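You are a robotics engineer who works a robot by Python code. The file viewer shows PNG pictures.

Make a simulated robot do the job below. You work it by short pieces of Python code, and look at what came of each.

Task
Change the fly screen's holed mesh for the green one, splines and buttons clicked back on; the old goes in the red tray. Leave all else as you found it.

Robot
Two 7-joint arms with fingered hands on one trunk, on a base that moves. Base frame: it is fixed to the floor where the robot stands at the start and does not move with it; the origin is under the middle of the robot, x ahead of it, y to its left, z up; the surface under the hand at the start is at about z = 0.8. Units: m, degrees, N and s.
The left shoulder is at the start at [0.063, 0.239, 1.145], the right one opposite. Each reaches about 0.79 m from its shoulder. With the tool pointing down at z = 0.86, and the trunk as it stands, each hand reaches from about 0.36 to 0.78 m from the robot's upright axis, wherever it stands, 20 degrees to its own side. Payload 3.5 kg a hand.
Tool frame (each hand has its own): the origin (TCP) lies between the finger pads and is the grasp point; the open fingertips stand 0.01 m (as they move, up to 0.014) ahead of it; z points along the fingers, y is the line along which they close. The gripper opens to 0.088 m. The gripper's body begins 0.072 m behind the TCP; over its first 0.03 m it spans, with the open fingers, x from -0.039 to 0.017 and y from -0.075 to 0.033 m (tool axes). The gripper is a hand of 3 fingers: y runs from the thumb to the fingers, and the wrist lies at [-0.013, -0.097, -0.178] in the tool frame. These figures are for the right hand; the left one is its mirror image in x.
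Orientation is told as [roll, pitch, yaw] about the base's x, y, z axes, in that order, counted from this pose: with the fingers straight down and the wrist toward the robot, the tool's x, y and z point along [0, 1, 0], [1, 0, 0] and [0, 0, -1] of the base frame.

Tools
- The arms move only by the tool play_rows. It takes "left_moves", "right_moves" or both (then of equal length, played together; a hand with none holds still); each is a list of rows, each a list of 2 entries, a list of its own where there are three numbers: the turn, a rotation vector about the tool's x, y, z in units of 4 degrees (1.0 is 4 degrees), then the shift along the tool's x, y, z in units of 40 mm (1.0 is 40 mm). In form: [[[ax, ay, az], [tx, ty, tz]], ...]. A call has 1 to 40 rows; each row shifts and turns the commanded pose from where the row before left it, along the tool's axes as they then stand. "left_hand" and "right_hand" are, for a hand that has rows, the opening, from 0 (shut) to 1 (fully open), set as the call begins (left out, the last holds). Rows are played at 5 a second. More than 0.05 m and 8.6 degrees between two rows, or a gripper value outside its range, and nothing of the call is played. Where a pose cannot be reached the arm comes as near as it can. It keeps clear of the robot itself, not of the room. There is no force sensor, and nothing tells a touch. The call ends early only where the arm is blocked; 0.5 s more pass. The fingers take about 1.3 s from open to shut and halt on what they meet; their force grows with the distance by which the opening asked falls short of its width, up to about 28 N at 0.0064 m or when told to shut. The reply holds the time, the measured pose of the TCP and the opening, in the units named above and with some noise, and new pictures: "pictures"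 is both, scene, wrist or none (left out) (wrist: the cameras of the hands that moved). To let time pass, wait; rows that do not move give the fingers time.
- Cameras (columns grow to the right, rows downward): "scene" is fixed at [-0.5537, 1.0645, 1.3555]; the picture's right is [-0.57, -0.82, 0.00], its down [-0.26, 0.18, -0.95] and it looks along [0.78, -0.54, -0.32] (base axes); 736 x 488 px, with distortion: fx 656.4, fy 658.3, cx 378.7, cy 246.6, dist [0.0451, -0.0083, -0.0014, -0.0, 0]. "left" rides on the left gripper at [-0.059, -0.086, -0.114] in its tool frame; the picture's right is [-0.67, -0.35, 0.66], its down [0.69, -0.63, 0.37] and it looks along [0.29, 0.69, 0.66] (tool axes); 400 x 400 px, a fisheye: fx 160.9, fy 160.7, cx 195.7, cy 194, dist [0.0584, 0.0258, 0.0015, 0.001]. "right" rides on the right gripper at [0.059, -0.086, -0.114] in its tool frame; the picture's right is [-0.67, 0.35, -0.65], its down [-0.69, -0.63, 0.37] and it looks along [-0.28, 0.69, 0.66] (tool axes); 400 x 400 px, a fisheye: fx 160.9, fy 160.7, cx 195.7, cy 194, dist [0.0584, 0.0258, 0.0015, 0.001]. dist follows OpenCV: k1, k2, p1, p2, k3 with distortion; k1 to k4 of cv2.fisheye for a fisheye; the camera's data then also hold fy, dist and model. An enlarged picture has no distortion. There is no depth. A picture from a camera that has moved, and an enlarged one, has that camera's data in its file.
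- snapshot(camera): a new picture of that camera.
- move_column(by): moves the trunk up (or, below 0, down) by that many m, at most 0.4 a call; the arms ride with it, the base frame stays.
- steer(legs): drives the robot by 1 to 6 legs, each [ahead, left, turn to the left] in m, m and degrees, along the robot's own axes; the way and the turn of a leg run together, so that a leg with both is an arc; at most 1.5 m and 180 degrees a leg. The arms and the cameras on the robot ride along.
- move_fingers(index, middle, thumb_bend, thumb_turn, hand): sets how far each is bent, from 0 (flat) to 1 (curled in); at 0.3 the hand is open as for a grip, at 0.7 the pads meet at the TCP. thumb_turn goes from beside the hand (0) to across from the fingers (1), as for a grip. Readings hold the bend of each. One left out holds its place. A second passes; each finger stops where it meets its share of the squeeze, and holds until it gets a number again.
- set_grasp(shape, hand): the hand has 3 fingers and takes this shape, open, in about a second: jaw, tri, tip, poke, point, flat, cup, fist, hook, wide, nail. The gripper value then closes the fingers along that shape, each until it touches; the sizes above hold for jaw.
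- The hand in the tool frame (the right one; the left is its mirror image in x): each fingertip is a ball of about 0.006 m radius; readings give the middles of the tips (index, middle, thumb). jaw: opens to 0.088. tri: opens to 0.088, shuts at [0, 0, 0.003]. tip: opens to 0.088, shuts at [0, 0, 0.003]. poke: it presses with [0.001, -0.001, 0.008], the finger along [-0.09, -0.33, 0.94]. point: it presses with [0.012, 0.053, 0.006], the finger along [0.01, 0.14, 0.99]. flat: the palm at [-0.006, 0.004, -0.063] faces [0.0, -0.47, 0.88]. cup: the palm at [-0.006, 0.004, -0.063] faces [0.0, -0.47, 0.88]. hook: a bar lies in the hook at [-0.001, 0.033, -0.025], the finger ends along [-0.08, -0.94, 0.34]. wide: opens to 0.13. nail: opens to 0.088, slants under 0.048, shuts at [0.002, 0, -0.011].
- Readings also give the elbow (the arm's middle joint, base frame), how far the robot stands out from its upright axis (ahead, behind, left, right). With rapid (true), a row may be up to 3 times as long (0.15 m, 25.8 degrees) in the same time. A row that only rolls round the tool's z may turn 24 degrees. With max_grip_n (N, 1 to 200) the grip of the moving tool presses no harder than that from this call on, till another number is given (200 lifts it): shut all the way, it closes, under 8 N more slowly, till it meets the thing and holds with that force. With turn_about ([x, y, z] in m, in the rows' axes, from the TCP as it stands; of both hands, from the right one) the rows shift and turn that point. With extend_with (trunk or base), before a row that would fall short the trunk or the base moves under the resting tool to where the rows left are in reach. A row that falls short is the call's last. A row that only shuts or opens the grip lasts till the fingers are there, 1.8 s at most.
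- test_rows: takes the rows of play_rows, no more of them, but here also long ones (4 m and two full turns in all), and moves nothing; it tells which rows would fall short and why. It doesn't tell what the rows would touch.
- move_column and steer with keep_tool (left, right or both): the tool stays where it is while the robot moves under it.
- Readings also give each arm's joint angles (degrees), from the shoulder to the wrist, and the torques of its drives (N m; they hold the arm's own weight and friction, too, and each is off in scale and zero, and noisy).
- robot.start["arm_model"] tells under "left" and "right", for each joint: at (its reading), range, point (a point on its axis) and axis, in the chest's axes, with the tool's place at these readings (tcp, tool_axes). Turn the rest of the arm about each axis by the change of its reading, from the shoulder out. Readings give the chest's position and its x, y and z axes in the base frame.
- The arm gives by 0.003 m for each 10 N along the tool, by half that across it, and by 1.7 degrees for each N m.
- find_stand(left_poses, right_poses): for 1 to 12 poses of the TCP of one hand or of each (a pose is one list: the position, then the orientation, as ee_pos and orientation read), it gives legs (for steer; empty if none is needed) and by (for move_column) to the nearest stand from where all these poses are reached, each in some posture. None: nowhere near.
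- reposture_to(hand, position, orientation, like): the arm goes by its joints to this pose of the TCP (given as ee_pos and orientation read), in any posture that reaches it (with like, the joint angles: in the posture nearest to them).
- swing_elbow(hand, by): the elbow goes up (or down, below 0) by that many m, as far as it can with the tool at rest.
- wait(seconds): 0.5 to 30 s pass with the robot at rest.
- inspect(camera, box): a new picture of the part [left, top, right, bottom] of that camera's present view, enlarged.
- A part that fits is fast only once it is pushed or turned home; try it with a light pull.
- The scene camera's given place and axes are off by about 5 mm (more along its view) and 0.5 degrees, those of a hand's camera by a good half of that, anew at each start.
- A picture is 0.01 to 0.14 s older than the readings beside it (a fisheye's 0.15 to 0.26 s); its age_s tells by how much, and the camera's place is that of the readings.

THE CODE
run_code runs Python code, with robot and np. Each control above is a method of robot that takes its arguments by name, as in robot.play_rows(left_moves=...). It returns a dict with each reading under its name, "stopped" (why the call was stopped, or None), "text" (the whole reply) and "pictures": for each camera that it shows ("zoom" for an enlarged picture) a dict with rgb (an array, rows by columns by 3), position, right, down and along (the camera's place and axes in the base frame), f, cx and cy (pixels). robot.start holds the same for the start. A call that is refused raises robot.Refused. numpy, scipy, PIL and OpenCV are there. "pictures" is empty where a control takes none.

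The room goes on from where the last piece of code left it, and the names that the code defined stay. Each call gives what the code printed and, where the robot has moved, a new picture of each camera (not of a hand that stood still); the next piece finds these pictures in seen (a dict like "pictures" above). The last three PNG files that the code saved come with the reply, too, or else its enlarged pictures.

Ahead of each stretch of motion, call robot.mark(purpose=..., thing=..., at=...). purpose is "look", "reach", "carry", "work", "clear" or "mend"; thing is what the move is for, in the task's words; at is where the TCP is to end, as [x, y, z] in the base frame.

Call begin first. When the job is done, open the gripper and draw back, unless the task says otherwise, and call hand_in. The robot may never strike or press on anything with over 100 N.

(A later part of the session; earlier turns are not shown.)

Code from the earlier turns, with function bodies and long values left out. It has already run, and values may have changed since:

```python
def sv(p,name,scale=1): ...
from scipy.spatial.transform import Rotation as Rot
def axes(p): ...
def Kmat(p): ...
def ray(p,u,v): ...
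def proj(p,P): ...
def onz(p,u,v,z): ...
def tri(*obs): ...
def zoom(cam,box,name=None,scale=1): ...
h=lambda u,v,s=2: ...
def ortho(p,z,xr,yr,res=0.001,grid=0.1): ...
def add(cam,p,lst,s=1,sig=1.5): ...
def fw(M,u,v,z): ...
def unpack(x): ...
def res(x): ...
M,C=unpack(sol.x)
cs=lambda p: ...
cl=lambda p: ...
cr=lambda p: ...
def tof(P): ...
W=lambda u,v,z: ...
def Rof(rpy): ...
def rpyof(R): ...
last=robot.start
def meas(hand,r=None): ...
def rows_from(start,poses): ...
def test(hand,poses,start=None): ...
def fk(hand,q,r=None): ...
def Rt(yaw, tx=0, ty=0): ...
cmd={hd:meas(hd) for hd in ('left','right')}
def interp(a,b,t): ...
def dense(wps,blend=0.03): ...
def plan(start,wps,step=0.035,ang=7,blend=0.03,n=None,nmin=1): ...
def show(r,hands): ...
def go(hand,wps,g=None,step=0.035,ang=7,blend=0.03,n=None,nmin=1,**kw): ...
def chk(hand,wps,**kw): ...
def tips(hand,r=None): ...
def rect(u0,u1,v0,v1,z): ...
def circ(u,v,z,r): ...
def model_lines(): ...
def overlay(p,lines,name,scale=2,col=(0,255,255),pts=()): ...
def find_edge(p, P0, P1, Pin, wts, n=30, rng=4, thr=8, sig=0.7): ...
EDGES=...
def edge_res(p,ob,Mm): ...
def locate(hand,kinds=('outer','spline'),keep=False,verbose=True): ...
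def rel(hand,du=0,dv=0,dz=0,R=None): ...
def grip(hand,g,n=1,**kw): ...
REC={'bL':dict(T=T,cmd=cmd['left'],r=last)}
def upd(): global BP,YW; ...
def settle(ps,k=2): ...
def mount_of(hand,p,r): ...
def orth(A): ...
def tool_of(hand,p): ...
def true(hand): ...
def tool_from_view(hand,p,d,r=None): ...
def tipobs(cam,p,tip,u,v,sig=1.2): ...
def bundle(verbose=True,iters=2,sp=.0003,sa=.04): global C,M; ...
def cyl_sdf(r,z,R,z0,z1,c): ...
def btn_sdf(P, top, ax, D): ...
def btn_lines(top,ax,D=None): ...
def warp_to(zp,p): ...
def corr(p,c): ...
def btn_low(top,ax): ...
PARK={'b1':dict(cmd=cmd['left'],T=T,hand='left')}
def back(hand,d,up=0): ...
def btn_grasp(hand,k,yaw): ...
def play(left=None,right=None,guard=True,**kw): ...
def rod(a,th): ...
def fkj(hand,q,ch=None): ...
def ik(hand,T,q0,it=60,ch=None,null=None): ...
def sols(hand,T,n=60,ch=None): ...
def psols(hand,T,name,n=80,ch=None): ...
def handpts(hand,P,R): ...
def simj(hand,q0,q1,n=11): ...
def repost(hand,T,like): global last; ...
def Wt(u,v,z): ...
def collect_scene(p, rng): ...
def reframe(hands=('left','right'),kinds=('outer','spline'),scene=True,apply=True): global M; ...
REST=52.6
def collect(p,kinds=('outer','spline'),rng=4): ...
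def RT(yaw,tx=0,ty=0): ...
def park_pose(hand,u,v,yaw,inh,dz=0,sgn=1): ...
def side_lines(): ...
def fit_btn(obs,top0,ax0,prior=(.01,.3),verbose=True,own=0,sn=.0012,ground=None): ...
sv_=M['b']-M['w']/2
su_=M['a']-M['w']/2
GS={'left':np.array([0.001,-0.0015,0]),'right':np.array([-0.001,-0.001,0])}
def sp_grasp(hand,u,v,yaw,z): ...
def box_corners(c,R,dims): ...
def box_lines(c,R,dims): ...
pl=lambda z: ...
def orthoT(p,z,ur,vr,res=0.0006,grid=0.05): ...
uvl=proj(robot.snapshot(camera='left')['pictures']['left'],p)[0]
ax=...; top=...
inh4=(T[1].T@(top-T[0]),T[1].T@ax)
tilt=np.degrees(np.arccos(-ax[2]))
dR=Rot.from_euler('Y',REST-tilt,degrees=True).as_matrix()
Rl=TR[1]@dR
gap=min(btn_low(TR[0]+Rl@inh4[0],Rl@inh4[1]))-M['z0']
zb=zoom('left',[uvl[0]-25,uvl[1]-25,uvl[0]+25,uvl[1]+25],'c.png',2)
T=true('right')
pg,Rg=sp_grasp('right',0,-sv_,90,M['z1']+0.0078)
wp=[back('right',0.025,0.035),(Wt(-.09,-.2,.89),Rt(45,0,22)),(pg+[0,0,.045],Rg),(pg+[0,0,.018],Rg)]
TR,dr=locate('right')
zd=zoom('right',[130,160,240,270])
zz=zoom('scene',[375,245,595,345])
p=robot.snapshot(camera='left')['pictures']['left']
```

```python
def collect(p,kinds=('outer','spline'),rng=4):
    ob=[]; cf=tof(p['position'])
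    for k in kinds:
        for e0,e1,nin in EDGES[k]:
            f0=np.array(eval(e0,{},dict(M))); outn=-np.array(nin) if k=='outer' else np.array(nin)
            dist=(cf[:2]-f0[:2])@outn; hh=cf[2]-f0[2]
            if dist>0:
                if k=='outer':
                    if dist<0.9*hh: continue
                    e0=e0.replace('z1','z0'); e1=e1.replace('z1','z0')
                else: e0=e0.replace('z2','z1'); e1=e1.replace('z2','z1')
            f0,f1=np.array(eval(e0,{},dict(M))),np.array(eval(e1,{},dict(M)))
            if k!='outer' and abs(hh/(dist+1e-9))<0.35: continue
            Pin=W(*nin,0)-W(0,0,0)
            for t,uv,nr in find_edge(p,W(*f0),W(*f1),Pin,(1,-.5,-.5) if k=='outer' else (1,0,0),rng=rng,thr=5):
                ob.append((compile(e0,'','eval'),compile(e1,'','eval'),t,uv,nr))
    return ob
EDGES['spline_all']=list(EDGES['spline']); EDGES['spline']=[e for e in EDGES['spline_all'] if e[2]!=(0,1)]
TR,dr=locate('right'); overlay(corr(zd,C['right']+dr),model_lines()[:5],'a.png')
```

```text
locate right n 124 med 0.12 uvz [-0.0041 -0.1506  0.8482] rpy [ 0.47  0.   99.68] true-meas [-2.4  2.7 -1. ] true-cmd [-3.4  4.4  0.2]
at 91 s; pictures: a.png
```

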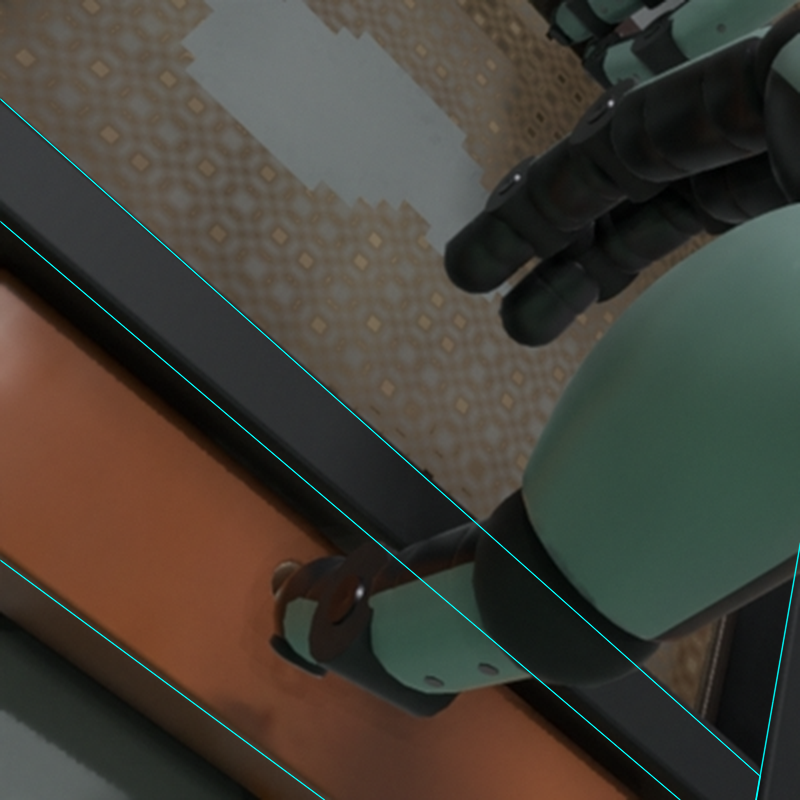

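```python
b_=TR[0]-cmd['right'][0]; b_[2]=0.0
r=play(right=plan(cmd['right'],[(pg-b_,Rg)],step=.008),rg=0.32)
r=grip('right',0,max_grip_n=200)
TR,dr=locate('right'); T0=true('right'); REC['sR']=dict(T=T0,TL=TR,cmd=cmd['right'],z0=robot.snapshot(camera='right')['pictures']['right'])
zoom('scene',[490,240,580,300],'a.png')
robot.mark(purpose='work',thing='right short spline',at=list(map(float,cmd['right'][0]+[0,0,0.03])))
r=play(right=settle(plan(cmd['right'],[rel('right',0,0,0.009)],n=3),1))
T1=true('right'); print(tof(T0[0]),tof(T1[0]),tof(true('left')[0]))
zz=zoom('scene',[470,235,590,315]); overlay(cs(zz),model_lines()[:5],'c.png',1)
```

```text
right uvz [ 0.0002 -0.1596  0.8301] rpy [0.3, -0.1, 99.4] err_mm [-1.   0.5  0.1] rot [ 0.   0.3 -0.1] w 0.0277 
  tips [[0.005, 0.0167, 0.0026], [-0.0083, 0.0185, 0.0026], [0.0, -0.0165, 0.0023]] 
  q [113.8, 34.9, -138.8, 92.5, -152.3, -31.1, -108.8] tq [15.06, 3.31, 3.43, -2.6, 0.28, 0.0, 0.15] elb [0.3656, -0.2743, 1.2422]
t 92.3 stopped None chest [0.0155, -0.0138, 1.1499]
right uvz [-0.0006 -0.1591  0.83  ] rpy [0.3, -0.2, 99.4] err_mm [-1.8  0.8 -0. ] rot [ 0.1  0.3 -0.1] w 0.0108 
  tips [[0.0044, 0.0113, 0.0035], [-0.0107, 0.0109, 0.0028], [-0.0004, -0.0106, 0.0018]] 
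  q [113.7, 34.9, -138.8, 92.5, -152.3, -31.1, -108.8] tq [14.56, 3.49, 3.17, -2.73, 0.2, 0.02, 0.12] elb [0.3656, -0.2743, 1.2422]
t 93.6 stopped None chest [0.0155, -0.0135, 1.1498]
locate right n 120 med 0.11 uvz [-0.002  -0.1553  0.8306] rpy [ 0.4  -0.05 99.57] true-meas [-2.1  3.6  0.6] true-cmd [-3.9  4.4  0.6]
right uvz [-0.0013 -0.1584  0.8392] rpy [0.2, -0.1, 99.4] err_mm [-2.7  1.4  0.2] rot [ 0.1  0.2 -0.1] w 0.0084 
  tips [[0.0062, 0.0106, 0.0028], [-0.0069, 0.0108, 0.0026], [0.0, -0.0098, 0.0024]] 
  q [115.1, 35.4, -139.0, 93.4, -152.2, -31.4, -108.2] tq [14.12, 2.68, 3.42, -1.95, 0.22, -0.38, 0.18] elb [0.3609, -0.275, 1.2516]
t 95.1 stopped None chest [0.0157, -0.0137, 1.1499]
[-0.0013 -0.1589  0.8314] [-0.0021 -0.1592  0.8395] [-0.0002 -0.0029  0.8233]
at 95 s; pictures: scene, right, a.png, c.png
```

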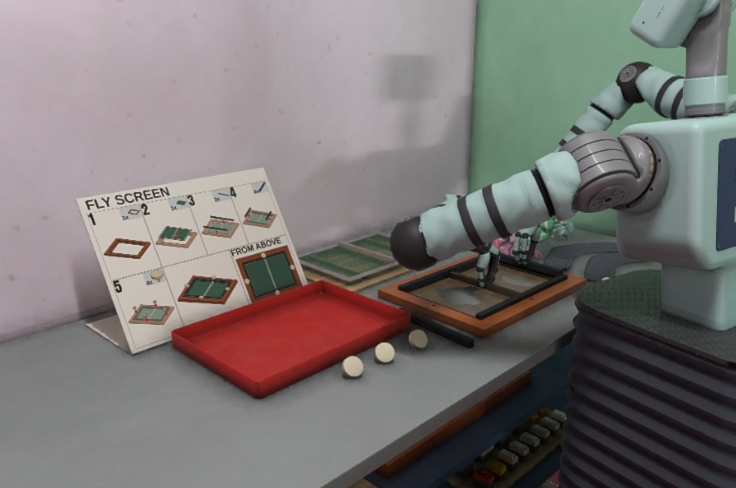

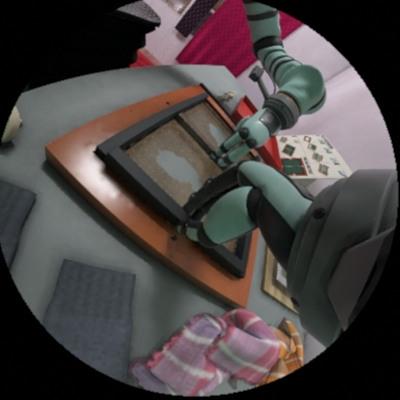

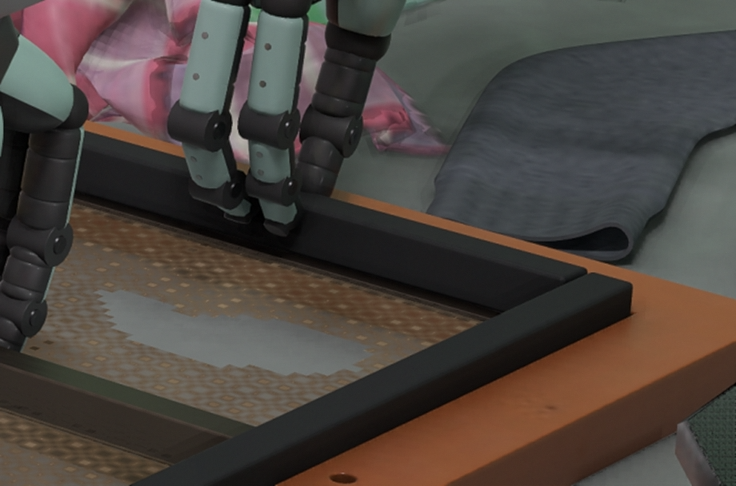

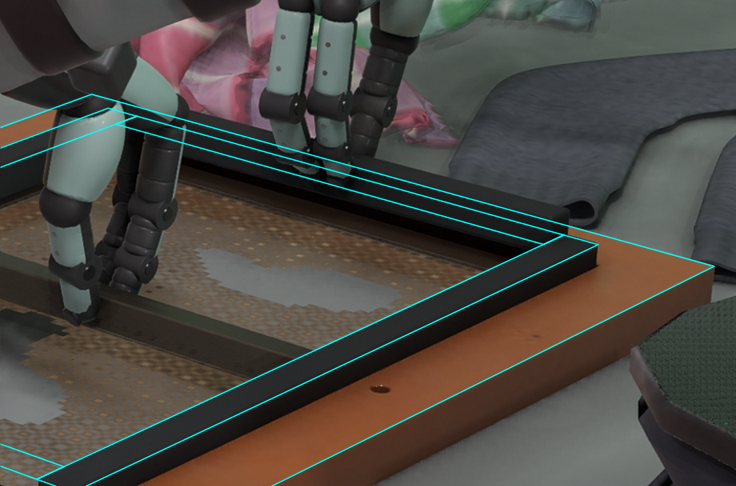

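```python
c0=REC['sR']['cmd']; dv=W(0,-0.0255,0)-W(0,0,0)
wp=[(c0[0]+[0,0,.024],c0[1]),(c0[0]+dv+[0,0,.024],c0[1]),(c0[0]+dv+[0,0,.0071],c0[1])]
robot.mark(purpose='carry',thing='right short spline',at=list(map(float,wp[-1][0])))
r=play(right=plan(cmd['right'],wp,step=.01,blend=.007))
zz=zoom('scene',[470,235,590,315],'a.png')
PARK['sR']=dict(cmd=cmd['right'],hand='right')
robot.mark(purpose='clear',thing='right short spline',at=list(map(float,cmd['right'][0]+[0,0,.05])))
r=grip('right',0.32,n=1)
PARK['sR']['T']=true('right')
zz=zoom('scene',[470,235,590,315],'b.png')
pg,Rg=sp_grasp('right',-su_,0,0,M['z1']+0.0072)
wp=[rel('right',0,0,.045),(W(-.09,-.12,.885),Rt(35)),(pg+[0,0,.045],Rg),(pg+[0,0,.018],Rg)]
print(chk('right',wp+[(pg,Rg),(pg+[0,0,.03],Rg),(Wt(-.182,.02,.86),Rg),(Wt(-.182,.02,.818),Rg)],ang=8))
```

```text
right uvz [-0.0009 -0.1841  0.8363] rpy [0.3, -0.1, 99.4] err_mm [-2.2  1.3 -0.8] rot [ 0.   0.3 -0.1] w 0.0089 
  tips [[0.0062, 0.0106, 0.0028], [-0.0089, 0.0097, 0.0034], [0.0019, -0.0092, 0.0021]] 
  q [114.4, 38.3, -140.3, 93.2, -152.9, -33.7, -109.1] tq [14.6, 2.67, 3.26, -2.24, 0.28, -0.02, 0.07] elb [0.3586, -0.2902, 1.2494]
t 96.8 stopped None chest [0.0155, -0.0139, 1.1499]
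right uvz [-0.0009 -0.184   0.8367] rpy [0.3, -0.1, 99.4] err_mm [-2.2  1.4 -0.4] rot [ 0.   0.3 -0.1] w 0.0272 
  tips [[0.0048, 0.0203, 0.0039], [-0.0096, 0.0196, 0.003], [0.0012, -0.0205, 0.0016]] 
  q [114.4, 38.3, -140.3, 93.2, -152.9, -33.7, -109.1] tq [14.83, 2.71, 3.94, -2.3, 0.24, -0.11, 0.13] elb [0.3586, -0.2902, 1.2494]
t 98.2 stopped None chest [0.0155, -0.0139, 1.1499]
right hand would fall short: row 10, 11, 12, 13, 14, 16, 17, 18, 19 (row 10: joint 5 at its end (1 is at the shoulder); short by 0.018 m and 6.0 degrees; another posture of the arm reaches the last pose; with extend_with the robot looks for a place from which the rows are in reach)
at 98 s; pictures: scene, right, a.png, b.png
```

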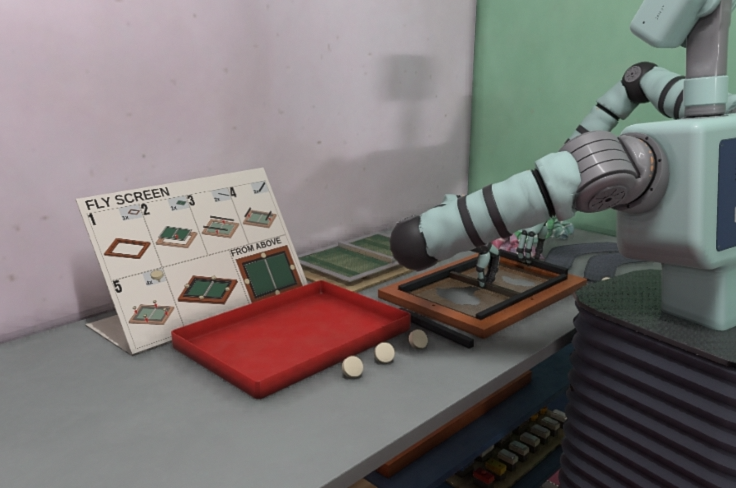

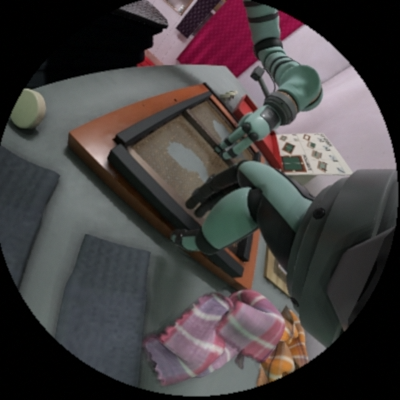

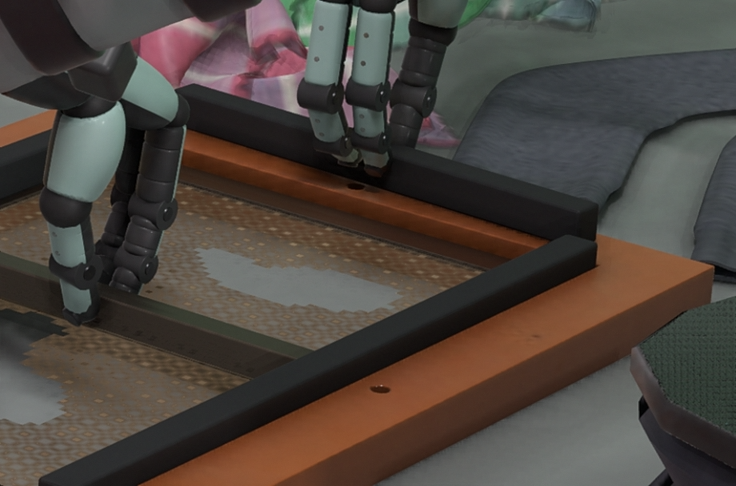

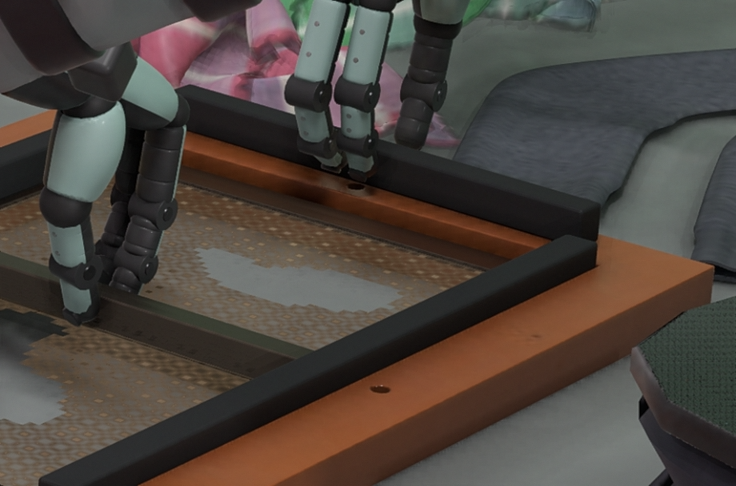

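```python
tail=[(pg+[0,0,.045],Rg),(pg,Rg),(pg+[0,0,.03],Rg),(Wt(-.182,.02,.86),Rg),(Wt(-.182,.02,.818),Rg)]
for nm,mid in dict(a=[(W(-.02,-.17,.89),Rt(10))],b=[(W(-.02,-.17,.92),Rt(0))],c=[(W(-.05,-.15,.90),Rt(20))],d=[(W(-.09,-.08,.89),Rt(60))],e=[(W(0.0,-.17,.89),Rt(0)),(W(-.08,-.08,.89),Rt(0))]).items():
    print(nm,chk('right',[rel('right',0,0,.045)]+mid+tail,ang=8)[:230])
for k in (2,5):
    print(test('right',[rel('right',0,0,.045)]+tail[:k],cmd['right']).split('\n')[0][:300])
psols('right',(pg,Rg),'spN',150); psols('right',tail[-1],'park',150)
```

```text
a every row is in reach
b every row is in reach
c every row is in reach
d every row is in reach
e every row is in reach
every row is in reach
every row is in reach
spN
   [  18.   -8.  -54.  115.   19. -126.   84.] [ 0.12 -0.18  0.86] 15
   [  44.    7.  -67.  116.   53. -139.  124.] [ 0.24 -0.23  0.9 ] 25
   [  57.   12.  -75.  116.   63. -136.  138.] [ 0.3  -0.24  0.95] 28
   [  75.   14.  -87.  117.   71. -124.  149.] [ 0.35 -0.23  1.03] 23
   [  82.   14.  -93.  117.   72. -118.  153.] [ 0.36 -0.21  1.06] 19
   [  92.   13.  -99.  117.   73. -109.  157.] [ 0.37 -0.2   1.11] 15
   [  52.   10.  -72.  116.  136.  137. -151.] [ 0.28 -0.24  0.93] 21
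   [ 110.    8. -111.  116. -160.   90.  -70.] [ 0.36 -0.15  1.19] 4
   [ 125.    1. -120.  116. -148.   73.  -51.] [ 0.33 -0.09  1.25] 16
   [ 154.  -20. -131.  115. -139.   38.   -9.] [0.2  0.01 1.29] 3
park
   [  10.   -6.  -67.  121.   14. -131.   93.] [ 0.07 -0.19  0.85] 17
   [ -17.  -18.  -62.  120.  -18. -101.   55.] [-0.05 -0.13  0.88] 5
   [  54.    6.  -85.  122.   74. -155.  162.] [ 0.28 -0.21  0.93] 9
   [  79.    5.  -97.  122.  160.  135. -107.] [ 0.34 -0.17  1.04] 4
   [ 115.   -4. -112.  121. -159.   97.  -57.] [ 0.33 -0.08  1.19] 5
   [ 129.  -11. -116.  120. -148.   80.  -40.] [ 0.29 -0.04  1.24] 12
at 98 s; pictures: scene
```

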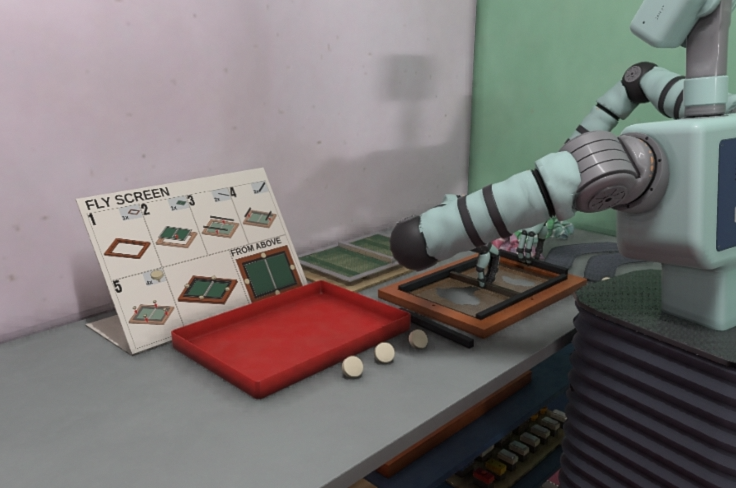

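```python
wp=[rel('right',0,0,.045),(W(-.05,-.14,.89),Rt(22)),(pg+[0,0,.045],Rg),(pg+[0,0,.018],Rg)]
robot.mark(purpose='reach',thing='near long spline',at=list(map(float,pg)))
r=play(right=settle(plan(cmd['right'],wp,ang=8),2))
EDGES['spline']=EDGES['spline_all'][:2]
TR,dr=locate('right')
def sp_lines(): return model_lines()[:3]
zd=zoom('right',[130,160,240,270]); overlay(corr(zd,C['right']+dr),sp_lines(),'a.png')
p=robot.snapshot(camera='right')['pictures']['right']; overlay(corr(p,C['right']+dr),sp_lines()+side_lines(),'b.png',2)
```

```text
right uvz [-0.109   0.002   0.8466] rpy [-0.1, 0.2, 9.8] err_mm [-3.2 -0.  -0.8] rot [-0.1  0.2  0.3] w 0.0274 
  tips [[0.0048, 0.0203, 0.0039], [-0.0096, 0.0196, 0.003], [0.0008, -0.0215, 0.0024]] 
  q [114.4, 8.0, -110.3, 117.7, -155.0, 88.1, -67.9] tq [11.73, 4.39, 4.97, -0.45, -0.22, 0.17, 0.08] elb [0.3529, -0.1258, 1.2144]
t 101.9 stopped None chest [0.0132, -0.0134, 1.1522]
locate right n 97 med 0.1 uvz [-0.1089  0.0011  0.8469] rpy [0.04 0.15 9.71] true-meas [ 0.3 -0.9  0.3] true-cmd [-2.9 -0.9 -0.5]
at 102 s; pictures: scene, right, a.png, b.png
```

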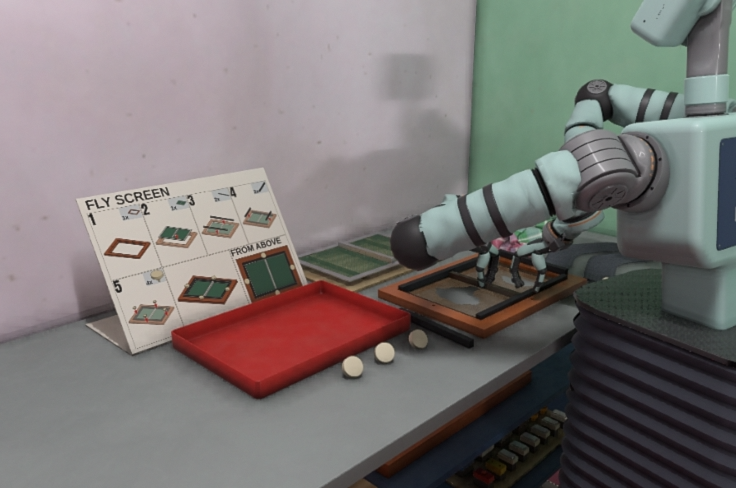

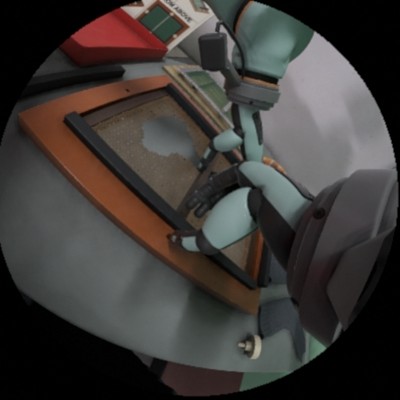

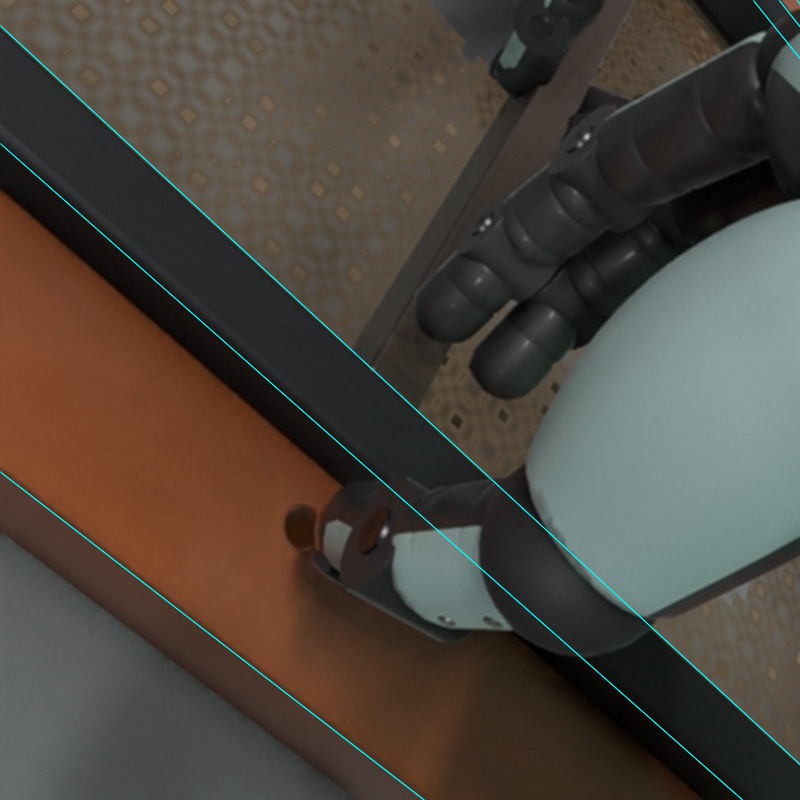

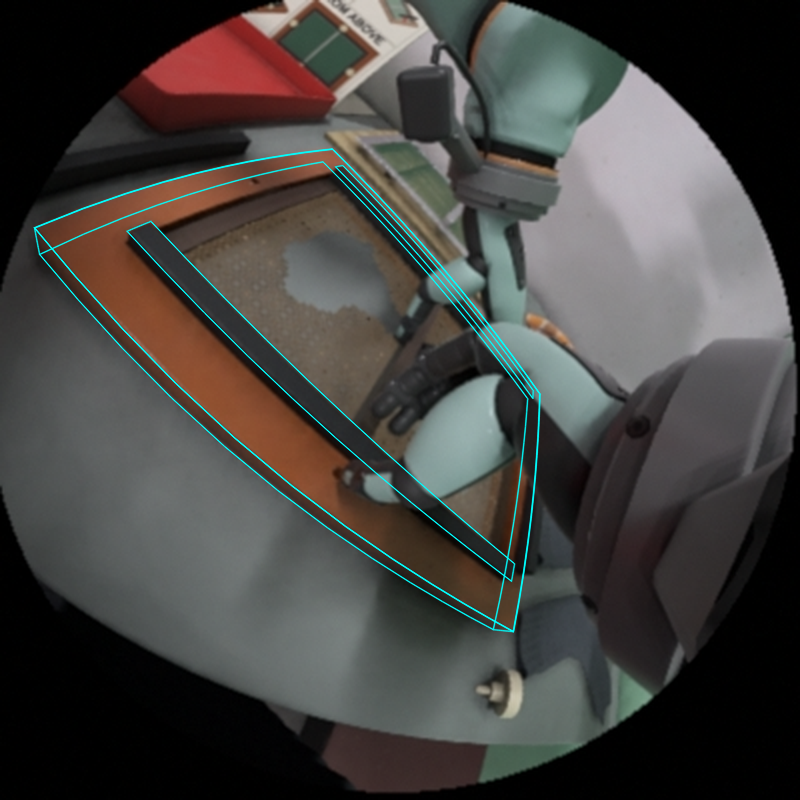

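```python
VO=-0.021
pg,Rg=sp_grasp('right',-su_,VO,0,M['z1']+0.0074)
b_=TR[0]-cmd['right'][0]; b_[2]=0.0003
r=play(right=plan(cmd['right'],[(pg-b_+[0,0,.014],Rg),(pg-b_,Rg)],step=.01,blend=.008))
r=grip('right',0)
TR,dr=locate('right'); T0=true('right'); REC['sN']=dict(T=T0,TL=TR,cmd=cmd['right'],z0=robot.snapshot(camera='right')['pictures']['right'])
zoom('scene',[490,255,580,315],'a.png')
robot.mark(purpose='work',thing='near long spline',at=list(map(float,cmd['right'][0]+[0,0,0.03])))
r=play(right=settle(plan(cmd['right'],[rel('right',0,0,0.009)],n=3),1))
T1=true('right'); print(tof(T0[0]),tof(T1[0]),tof(true('left')[0]))
zz=zoom('scene',[460,250,595,340]); overlay(cs(zz),sp_lines(),'c.png',1)
```

```text
right uvz [-0.1071 -0.0191  0.8288] rpy [-0.1, 0.1, 9.9] err_mm [-4.3 -0.7 -0.5] rot [-0.1  0.1  0.4] w 0.0274 
  tips [[0.0048, 0.0203, 0.0039], [-0.0096, 0.0196, 0.003], [0.0011, -0.0203, 0.0021]] 
  q [112.2, 9.5, -114.0, 118.9, -158.9, 86.9, -65.7] tq [11.28, 4.12, 4.53, -0.01, 0.04, 0.05, 0.01] elb [0.3596, -0.1407, 1.2079]
t 103.3 stopped None chest [0.0131, -0.0135, 1.1522]
right uvz [-0.107  -0.0181  0.8302] rpy [0.0, 0.4, 9.9] err_mm [-4.3  0.3  0.9] rot [-0.1  0.4  0.4] w 0.0087 
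  tips [[0.0044, 0.0122, 0.0031], [-0.009, 0.013, 0.0025], [-0.0006, -0.0074, 0.0032]] 
  q [112.2, 9.6, -113.9, 119.0, -158.8, 86.8, -65.8] tq [10.51, 3.99, 3.24, -1.4, -0.24, 0.52, 0.09] elb [0.3596, -0.1407, 1.2079]
t 105.2 stopped None chest [0.0129, -0.0134, 1.1522]
locate right n 77 med 0.1 uvz [-0.1065 -0.0196  0.8296] rpy [0.09 0.21 9.86] true-meas [ 0.7 -1.4 -0.6] true-cmd [-3.6 -1.1  0.3]
right uvz [-0.106  -0.0192  0.8393] rpy [-0.1, 0.1, 9.9] err_mm [-3.2 -0.6  1. ] rot [-0.1  0.1  0.4] w 0.0076 
  tips [[0.0027, 0.0132, 0.0028], [-0.009, 0.013, 0.0025], [0.0006, -0.0069, 0.0017]] 
  q [113.4, 10.3, -113.1, 119.9, -157.8, 87.1, -66.1] tq [11.11, 3.83, 4.52, -0.92, -0.19, 0.14, 0.08] elb [0.3576, -0.1436, 1.217]
t 106.1 stopped None chest [0.0135, -0.0134, 1.1522]
[-0.1084 -0.0194  0.8304] [-0.1075 -0.0189  0.8394] [ 0.0006 -0.0021  0.8224]
at 106 s; pictures: scene, right, a.png, c.png
```

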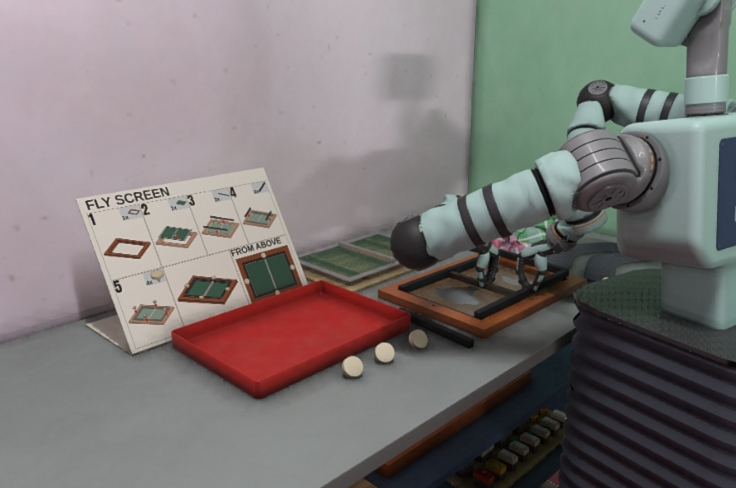

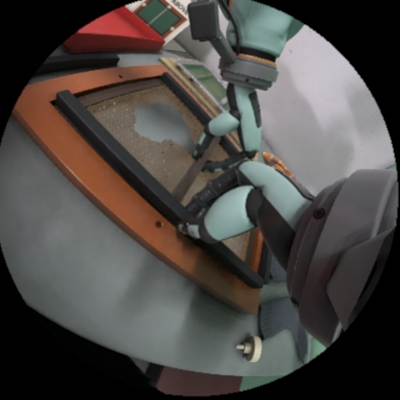

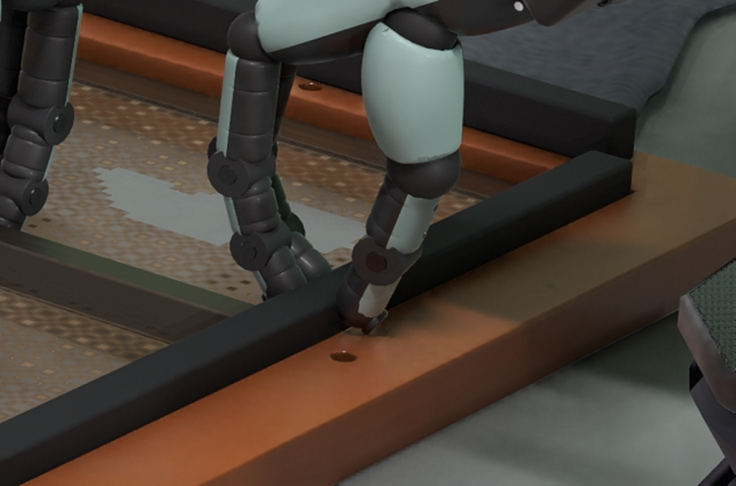

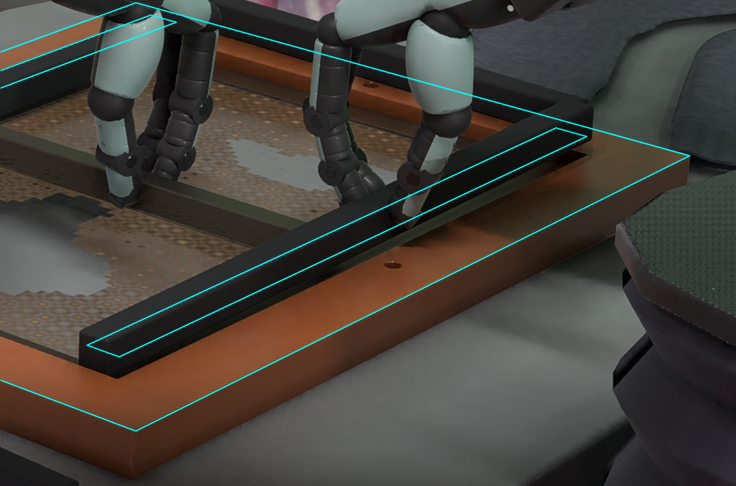

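```python
pk=(Wt(-.184,0.0,0.838),RT(0))
robot.mark(purpose='carry',thing='near long spline',at=list(map(float,pk[0]-[0,0,.02])))
wp=[rel('right',0,0,0.028),(Wt(-.184,0.0,0.866),RT(0)),pk]
r=play(right=settle(plan(cmd['right'],wp,step=.022,blend=.018),2))
TR,dr=locate('right',kinds=('outer',))
zs=zoom('scene',[470,275,600,362],'a.png')
zd=zoom('right',[30,70,150,190],'b.png',2)
zd2=zoom('right',[190,210,300,320],'c.png',2)
```

```text
right uvz [-0.1885 -0.0018  0.8389] rpy [0.1, 0.1, 10.1] err_mm [-3.5  0.2  0.9] rot [ 0.1  0.1 -0.1] w 0.0078 
  tips [[0.0041, 0.0126, 0.0032], [-0.009, 0.013, 0.0025], [0.0006, -0.0069, 0.0017]] 
  q [116.6, -0.6, -110.0, 127.2, -158.9, 99.0, -57.4] tq [8.61, 3.77, 3.89, -0.51, -0.18, 0.26, 0.14] elb [0.3362, -0.0853, 1.2045]
t 108.3 stopped None chest [0.0162, -0.0144, 1.1487]
locate right n 60 med 0.11 uvz [-0.1886 -0.0033  0.8385] rpy [ 0.18  0.07 10.28] true-meas [ 0.1 -1.5 -0.4] true-cmd [-3.4 -1.3  0.5]
at 108 s; pictures: scene, right, a.png, b.png, c.png
```

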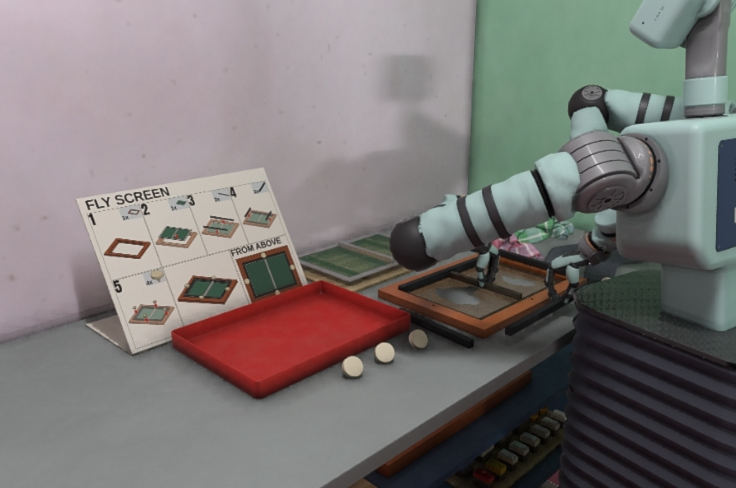

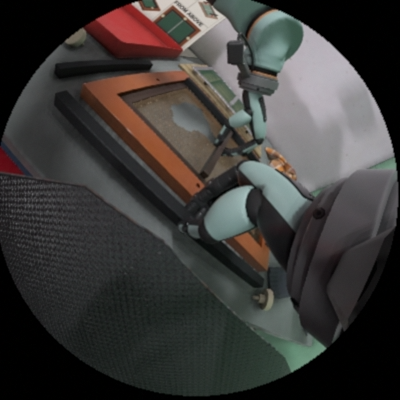

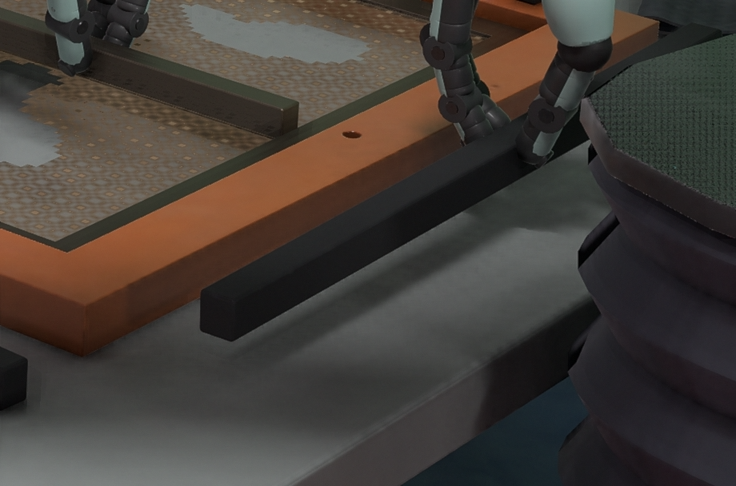

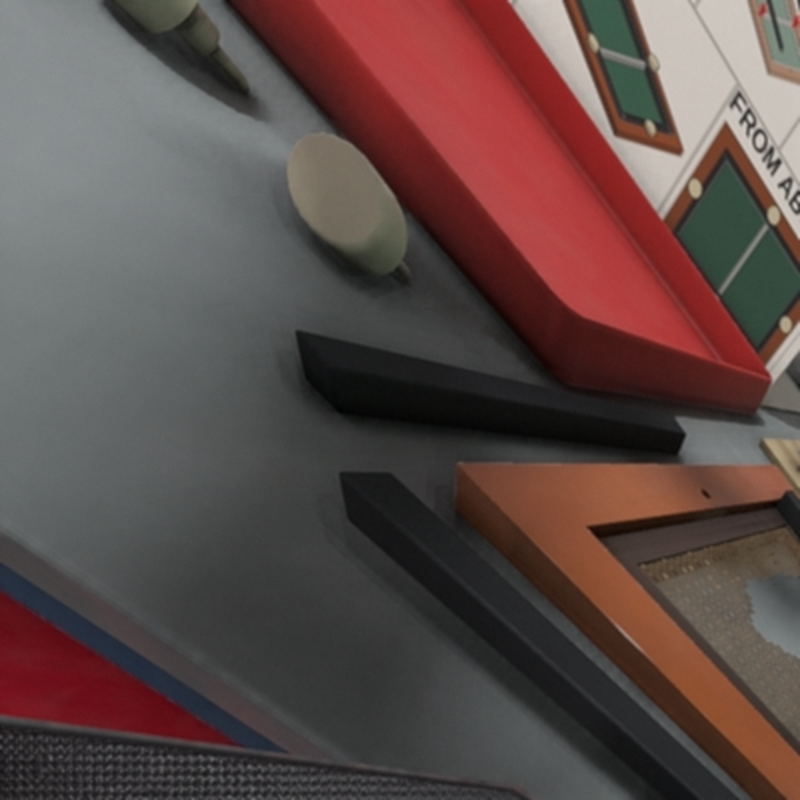

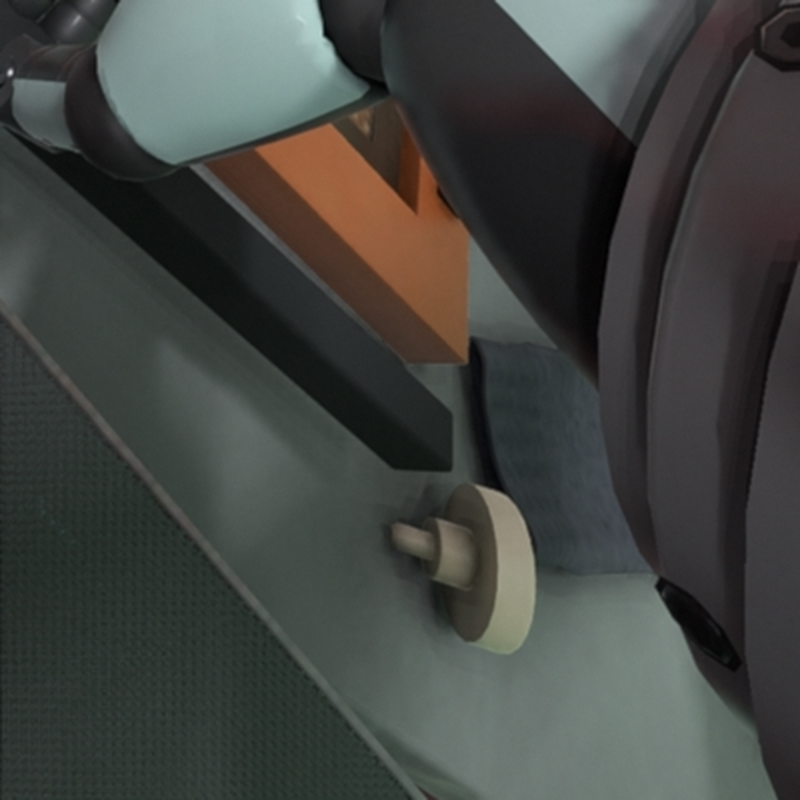

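```python
p=robot.snapshot(camera='right')['pictures']['right']
for zk in (0.86,0.88,0.90,0.92):
    a=[onz(cr(p),u,v,zk)[:2].round(3).tolist() for u,v in [(3,174),(85,185),(160,240),(235,315),(287,365)]]
    b=[onz(cs(zs),u,v,zk)[:2].round(3).tolist() for u,v in [(736,33),(638,63),(588,98),(612,140),(680,200),(736,232)]]
    print(zk,a,'|',b)
print('cam',p['position'],'chest',last['chest position'])
pr_=lambda z:corr(z,C['right']+dr)
for n,o in dict(lto=[(cs(zs),232,300),(pr_(zd),*h(340,473))],lbo=[(cs(zs),232,341),(pr_(zd),*h(348,518))],lti=[(cs(zs),201,291),(pr_(zd),*h(390,473))],rti=[(cs(zs),695,24),(pr_(zd2),*h(452,413))]).items():
    X,e=tri(*o); print(n,tof(X),e)
```

```text
0.86 [[0.147, 0.148], [0.183, 0.119], [0.2, 0.061], [0.2, -0.04], [0.192, -0.199]] | [[0.236, -0.063], [0.237, -0.007], [0.225, 0.036], [0.195, 0.061], [0.147, 0.085], [0.12, 0.092]]
0.88 [[0.148, 0.136], [0.177, 0.113], [0.19, 0.067], [0.19, -0.013], [0.183, -0.14]] | [[0.204, -0.017], [0.206, 0.036], [0.194, 0.078], [0.165, 0.102], [0.119, 0.125], [0.093, 0.131]]
0.9 [[0.149, 0.124], [0.17, 0.106], [0.18, 0.072], [0.179, 0.013], [0.175, -0.081]] | [[0.172, 0.028], [0.174, 0.08], [0.162, 0.119], [0.134, 0.142], [0.091, 0.164], [0.065, 0.17]]
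0.92 [[0.149, 0.112], [0.163, 0.1], [0.169, 0.078], [0.169, 0.039], [0.166, -0.023]] | [[0.141, 0.074], [0.142, 0.123], [0.131, 0.161], [0.104, 0.183], [0.062, 0.204], [0.038, 0.21]]
cam [0.1533 0.0898 0.9536] chest [0.0162, -0.0144, 1.1487]
lto [-0.1923  0.1784  0.8347] [0.0004, 0.0004]
lbo [-0.1929  0.1781  0.8201] [0.0, 0.0]
lti [-0.1798  0.1786  0.8341] [0.0001, 0.0001]
rti [-0.1804 -0.1525  0.8419] [0.0008, 0.0008]
at 108 s; pictures: none, as the robot has not moved
```

```python
eu=W(1,0,0)-W(0,0,0); ev=W(0,1,0)-W(0,0,0); ez=np.array([0,0,1.])
def turn(R,axis,deg): return Rot.from_rotvec(np.array(axis)*np.radians(deg)).as_matrix()@R
r=play(right=plan(cmd['right'],[rel('right',0.007,0,-0.0208,turn(cmd['right'][1],eu,1.2))],step=.007))
PARK['sN']=dict(cmd=cmd['right'],hand='right')
zs=zoom('scene',[470,275,600,362],'a.png')
robot.mark(purpose='clear',thing='near long spline',at=list(map(float,cmd['right'][0]+[0,0,.05])))
r=grip('right',0.29,n=1)
PARK['sN']['T']=true('right')
zs=zoom('scene',[470,275,600,362],'b.png')
```

```text
right uvz [-0.1812 -0.0011  0.8189] rpy [0.8, 0.3, 10.2] err_mm [-3.3  0.9  1.7] rot [-0.4  0.2  0. ] w 0.0078 
  tips [[0.0041, 0.0126, 0.0032], [-0.009, 0.013, 0.0025], [0.0006, -0.0069, 0.0017]] 
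  q [114.0, -1.5, -113.3, 124.5, -161.6, 96.9, -56.1] tq [10.03, 3.85, 3.81, 0.0, -0.21, 0.18, 0.2] elb [0.3386, -0.0842, 1.1906]
t 109.5 stopped None chest [0.0163, -0.0144, 1.1487]
right uvz [-0.1812 -0.0014  0.8191] rpy [0.8, 0.3, 10.2] err_mm [-3.3  0.6  1.9] rot [-0.4  0.2  0. ] w 0.0244 
  tips [[0.0053, 0.0196, 0.0031], [-0.0087, 0.0186, 0.0038], [-0.0014, -0.0203, 0.0023]] 
  q [114.0, -1.5, -113.3, 124.6, -161.6, 96.9, -56.1] tq [9.71, 4.04, 4.08, 0.21, -0.12, 0.24, 0.12] elb [0.3386, -0.0842, 1.1906]
t 111.0 stopped None chest [0.0163, -0.0144, 1.1487]
at 111 s; pictures: scene, right, a.png, b.png
```

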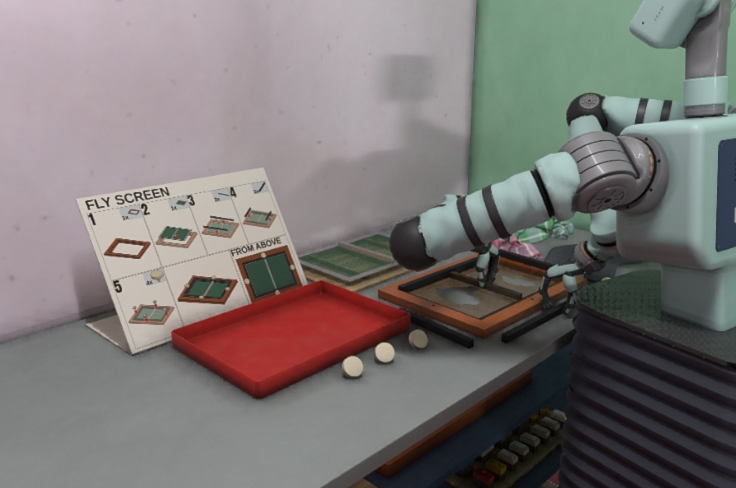

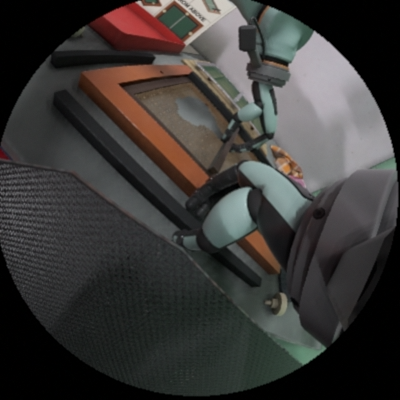

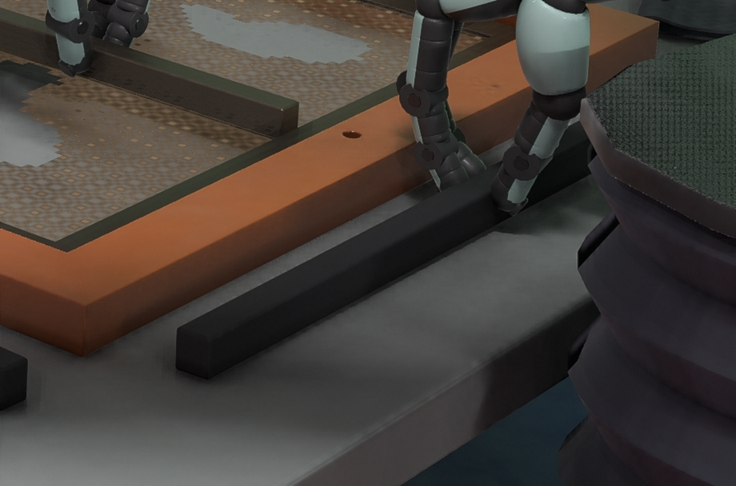

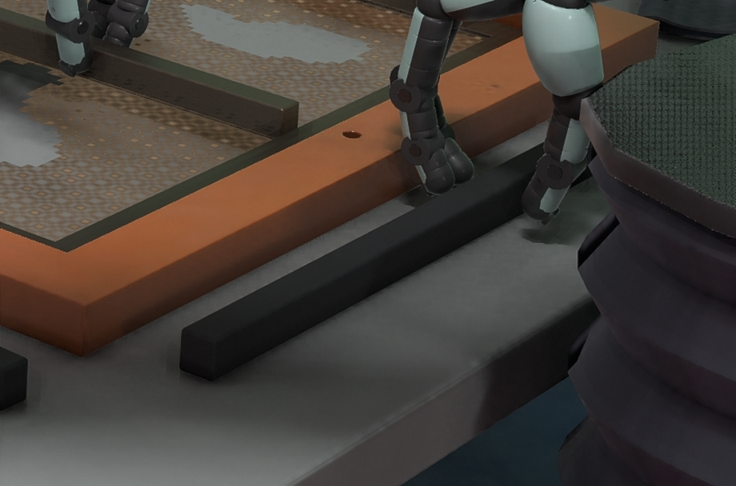

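```python
pg,Rg=sp_grasp('right',su_,VO,0,M['z1']+0.0078)
ph=(W(0.130,0.10,M['z1']+0.0075),Rt(-90))
pl1=[rel('left',0,0,.003),rel('left',0,0,.007),rel('left',0,0.002,.02),rel('left',.006,0.008,.04)]
pr1=[rel('right',0,0,.006),rel('right',0,0,.022),rel('right',0.004,0,.04),rel('right',0.016,-.002,.053)]
pl2=plan(pl1[-1],[(W(0.06,0.08,.87),Rt(-90)),(ph[0]+[0,0,.04],ph[1]),(ph[0]+[0,0,.012],ph[1])],n=7)
pr2=plan(pr1[-1],[(W(-.03,-.03,.885),Rt(0)),(pg+[0,0,.045],Rg),(pg+[0,0,.018],Rg)],n=11)
N=len(pr2); t=robot.test_rows(left_moves=rows_from(cmd['left'],pl1+settle(pl2,N-len(pl2))),right_moves=rows_from(cmd['right'],pr1+pr2))['text']; print(t[:300])
assert t.startswith('every')
robot.mark(purpose='reach',thing='far long spline, and the frame to hold it down',at=list(map(float,pg)))
r=play(left=pl1,right=pr1,lg=0.22,quiet=True)
r=play(left=pl2,right=settle(pr2,2),lg=0.0,rg=0.32)
EDGES['spline']=EDGES['spline_all'][:1]
D=reframe()
def sp_lines(): return model_lines()[:2]
zd=zoom('right',[130,160,240,270]); overlay(corr(zd,C['right']+D['right'][1]),sp_lines(),'a.png')
zd=zoom('left',[160,160,270,270]); overlay(corr(zd,C['left']+D['left'][1]),sp_lines(),'b.png')
```

```text
every row is in reach
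left fingertips at the last pose, as now bent (base frame): [[0.542, 0.194, 0.838], [0.556, 0.195, 0.839], [0.544, 0.213, 0.839]]
right fingertips at the last pose, as now bent (base frame): [[0.557, 0.089, 0.845], [0.56, 0.075, 0.844], [0.52, 0.076, 0.845]]
left uvz [0.1306 0.1006 0.8416] rpy [-0.1, 0.0, -80.3] err_mm [ 0.5  0.7 -0.1] rot [-0.   0.1  0.2] w 0.0 
  tips [[-0.0056, -0.0015, 0.0021], [0.0096, 0.0016, 0.0026], [0.0025, 0.0014, 0.0003]] 
  q [56.5, 54.1, -50.0, 77.3, -97.7, 73.9, 99.9] tq [13.04, 6.59, 6.15, 1.6, 0.26, 0.01, 0.07] elb [0.279, 0.4289, 1.0485]
right uvz [ 0.1035 -0.0176  0.8477] rpy [0.1, 0.0, 9.9] err_mm [-3.2  1.4 -0.3] rot [0.1 0.  0.4] w 0.0264 
  tips [[0.0045, 0.0206, 0.0028], [-0.0094, 0.0197, 0.0026], [-0.0001, -0.0219, 0.0023]] 
  q [106.2, 13.2, -110.6, 77.7, -135.7, 59.4, -97.9] tq [15.04, 4.9, 4.95, -2.23, -0.24, -0.03, 0.17] elb [0.3667, -0.1673, 1.1843]
t 115.3 stopped None chest [0.0156, -0.0151, 1.1519]
frame moved mm [-0.3  0.4] deg -0.11 | total [ 0.68  0.91 -0.81] scene [(69, np.float64(0.4)), (38, np.float64(0.4))]
  left 99 0.1 uvz [0.1298 0.0982 0.8407] d [ 1.3 -0.8  1.2] true-cmd [-0.  -1.6 -1.1]
  right 61 0.1 uvz [ 0.1029 -0.0194  0.8467] d [ 0.1 -1.1  0.5] true-cmd [-3.8 -0.3 -1.3]
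at 115 s; pictures: scene, right, left, a.png, b.png
```

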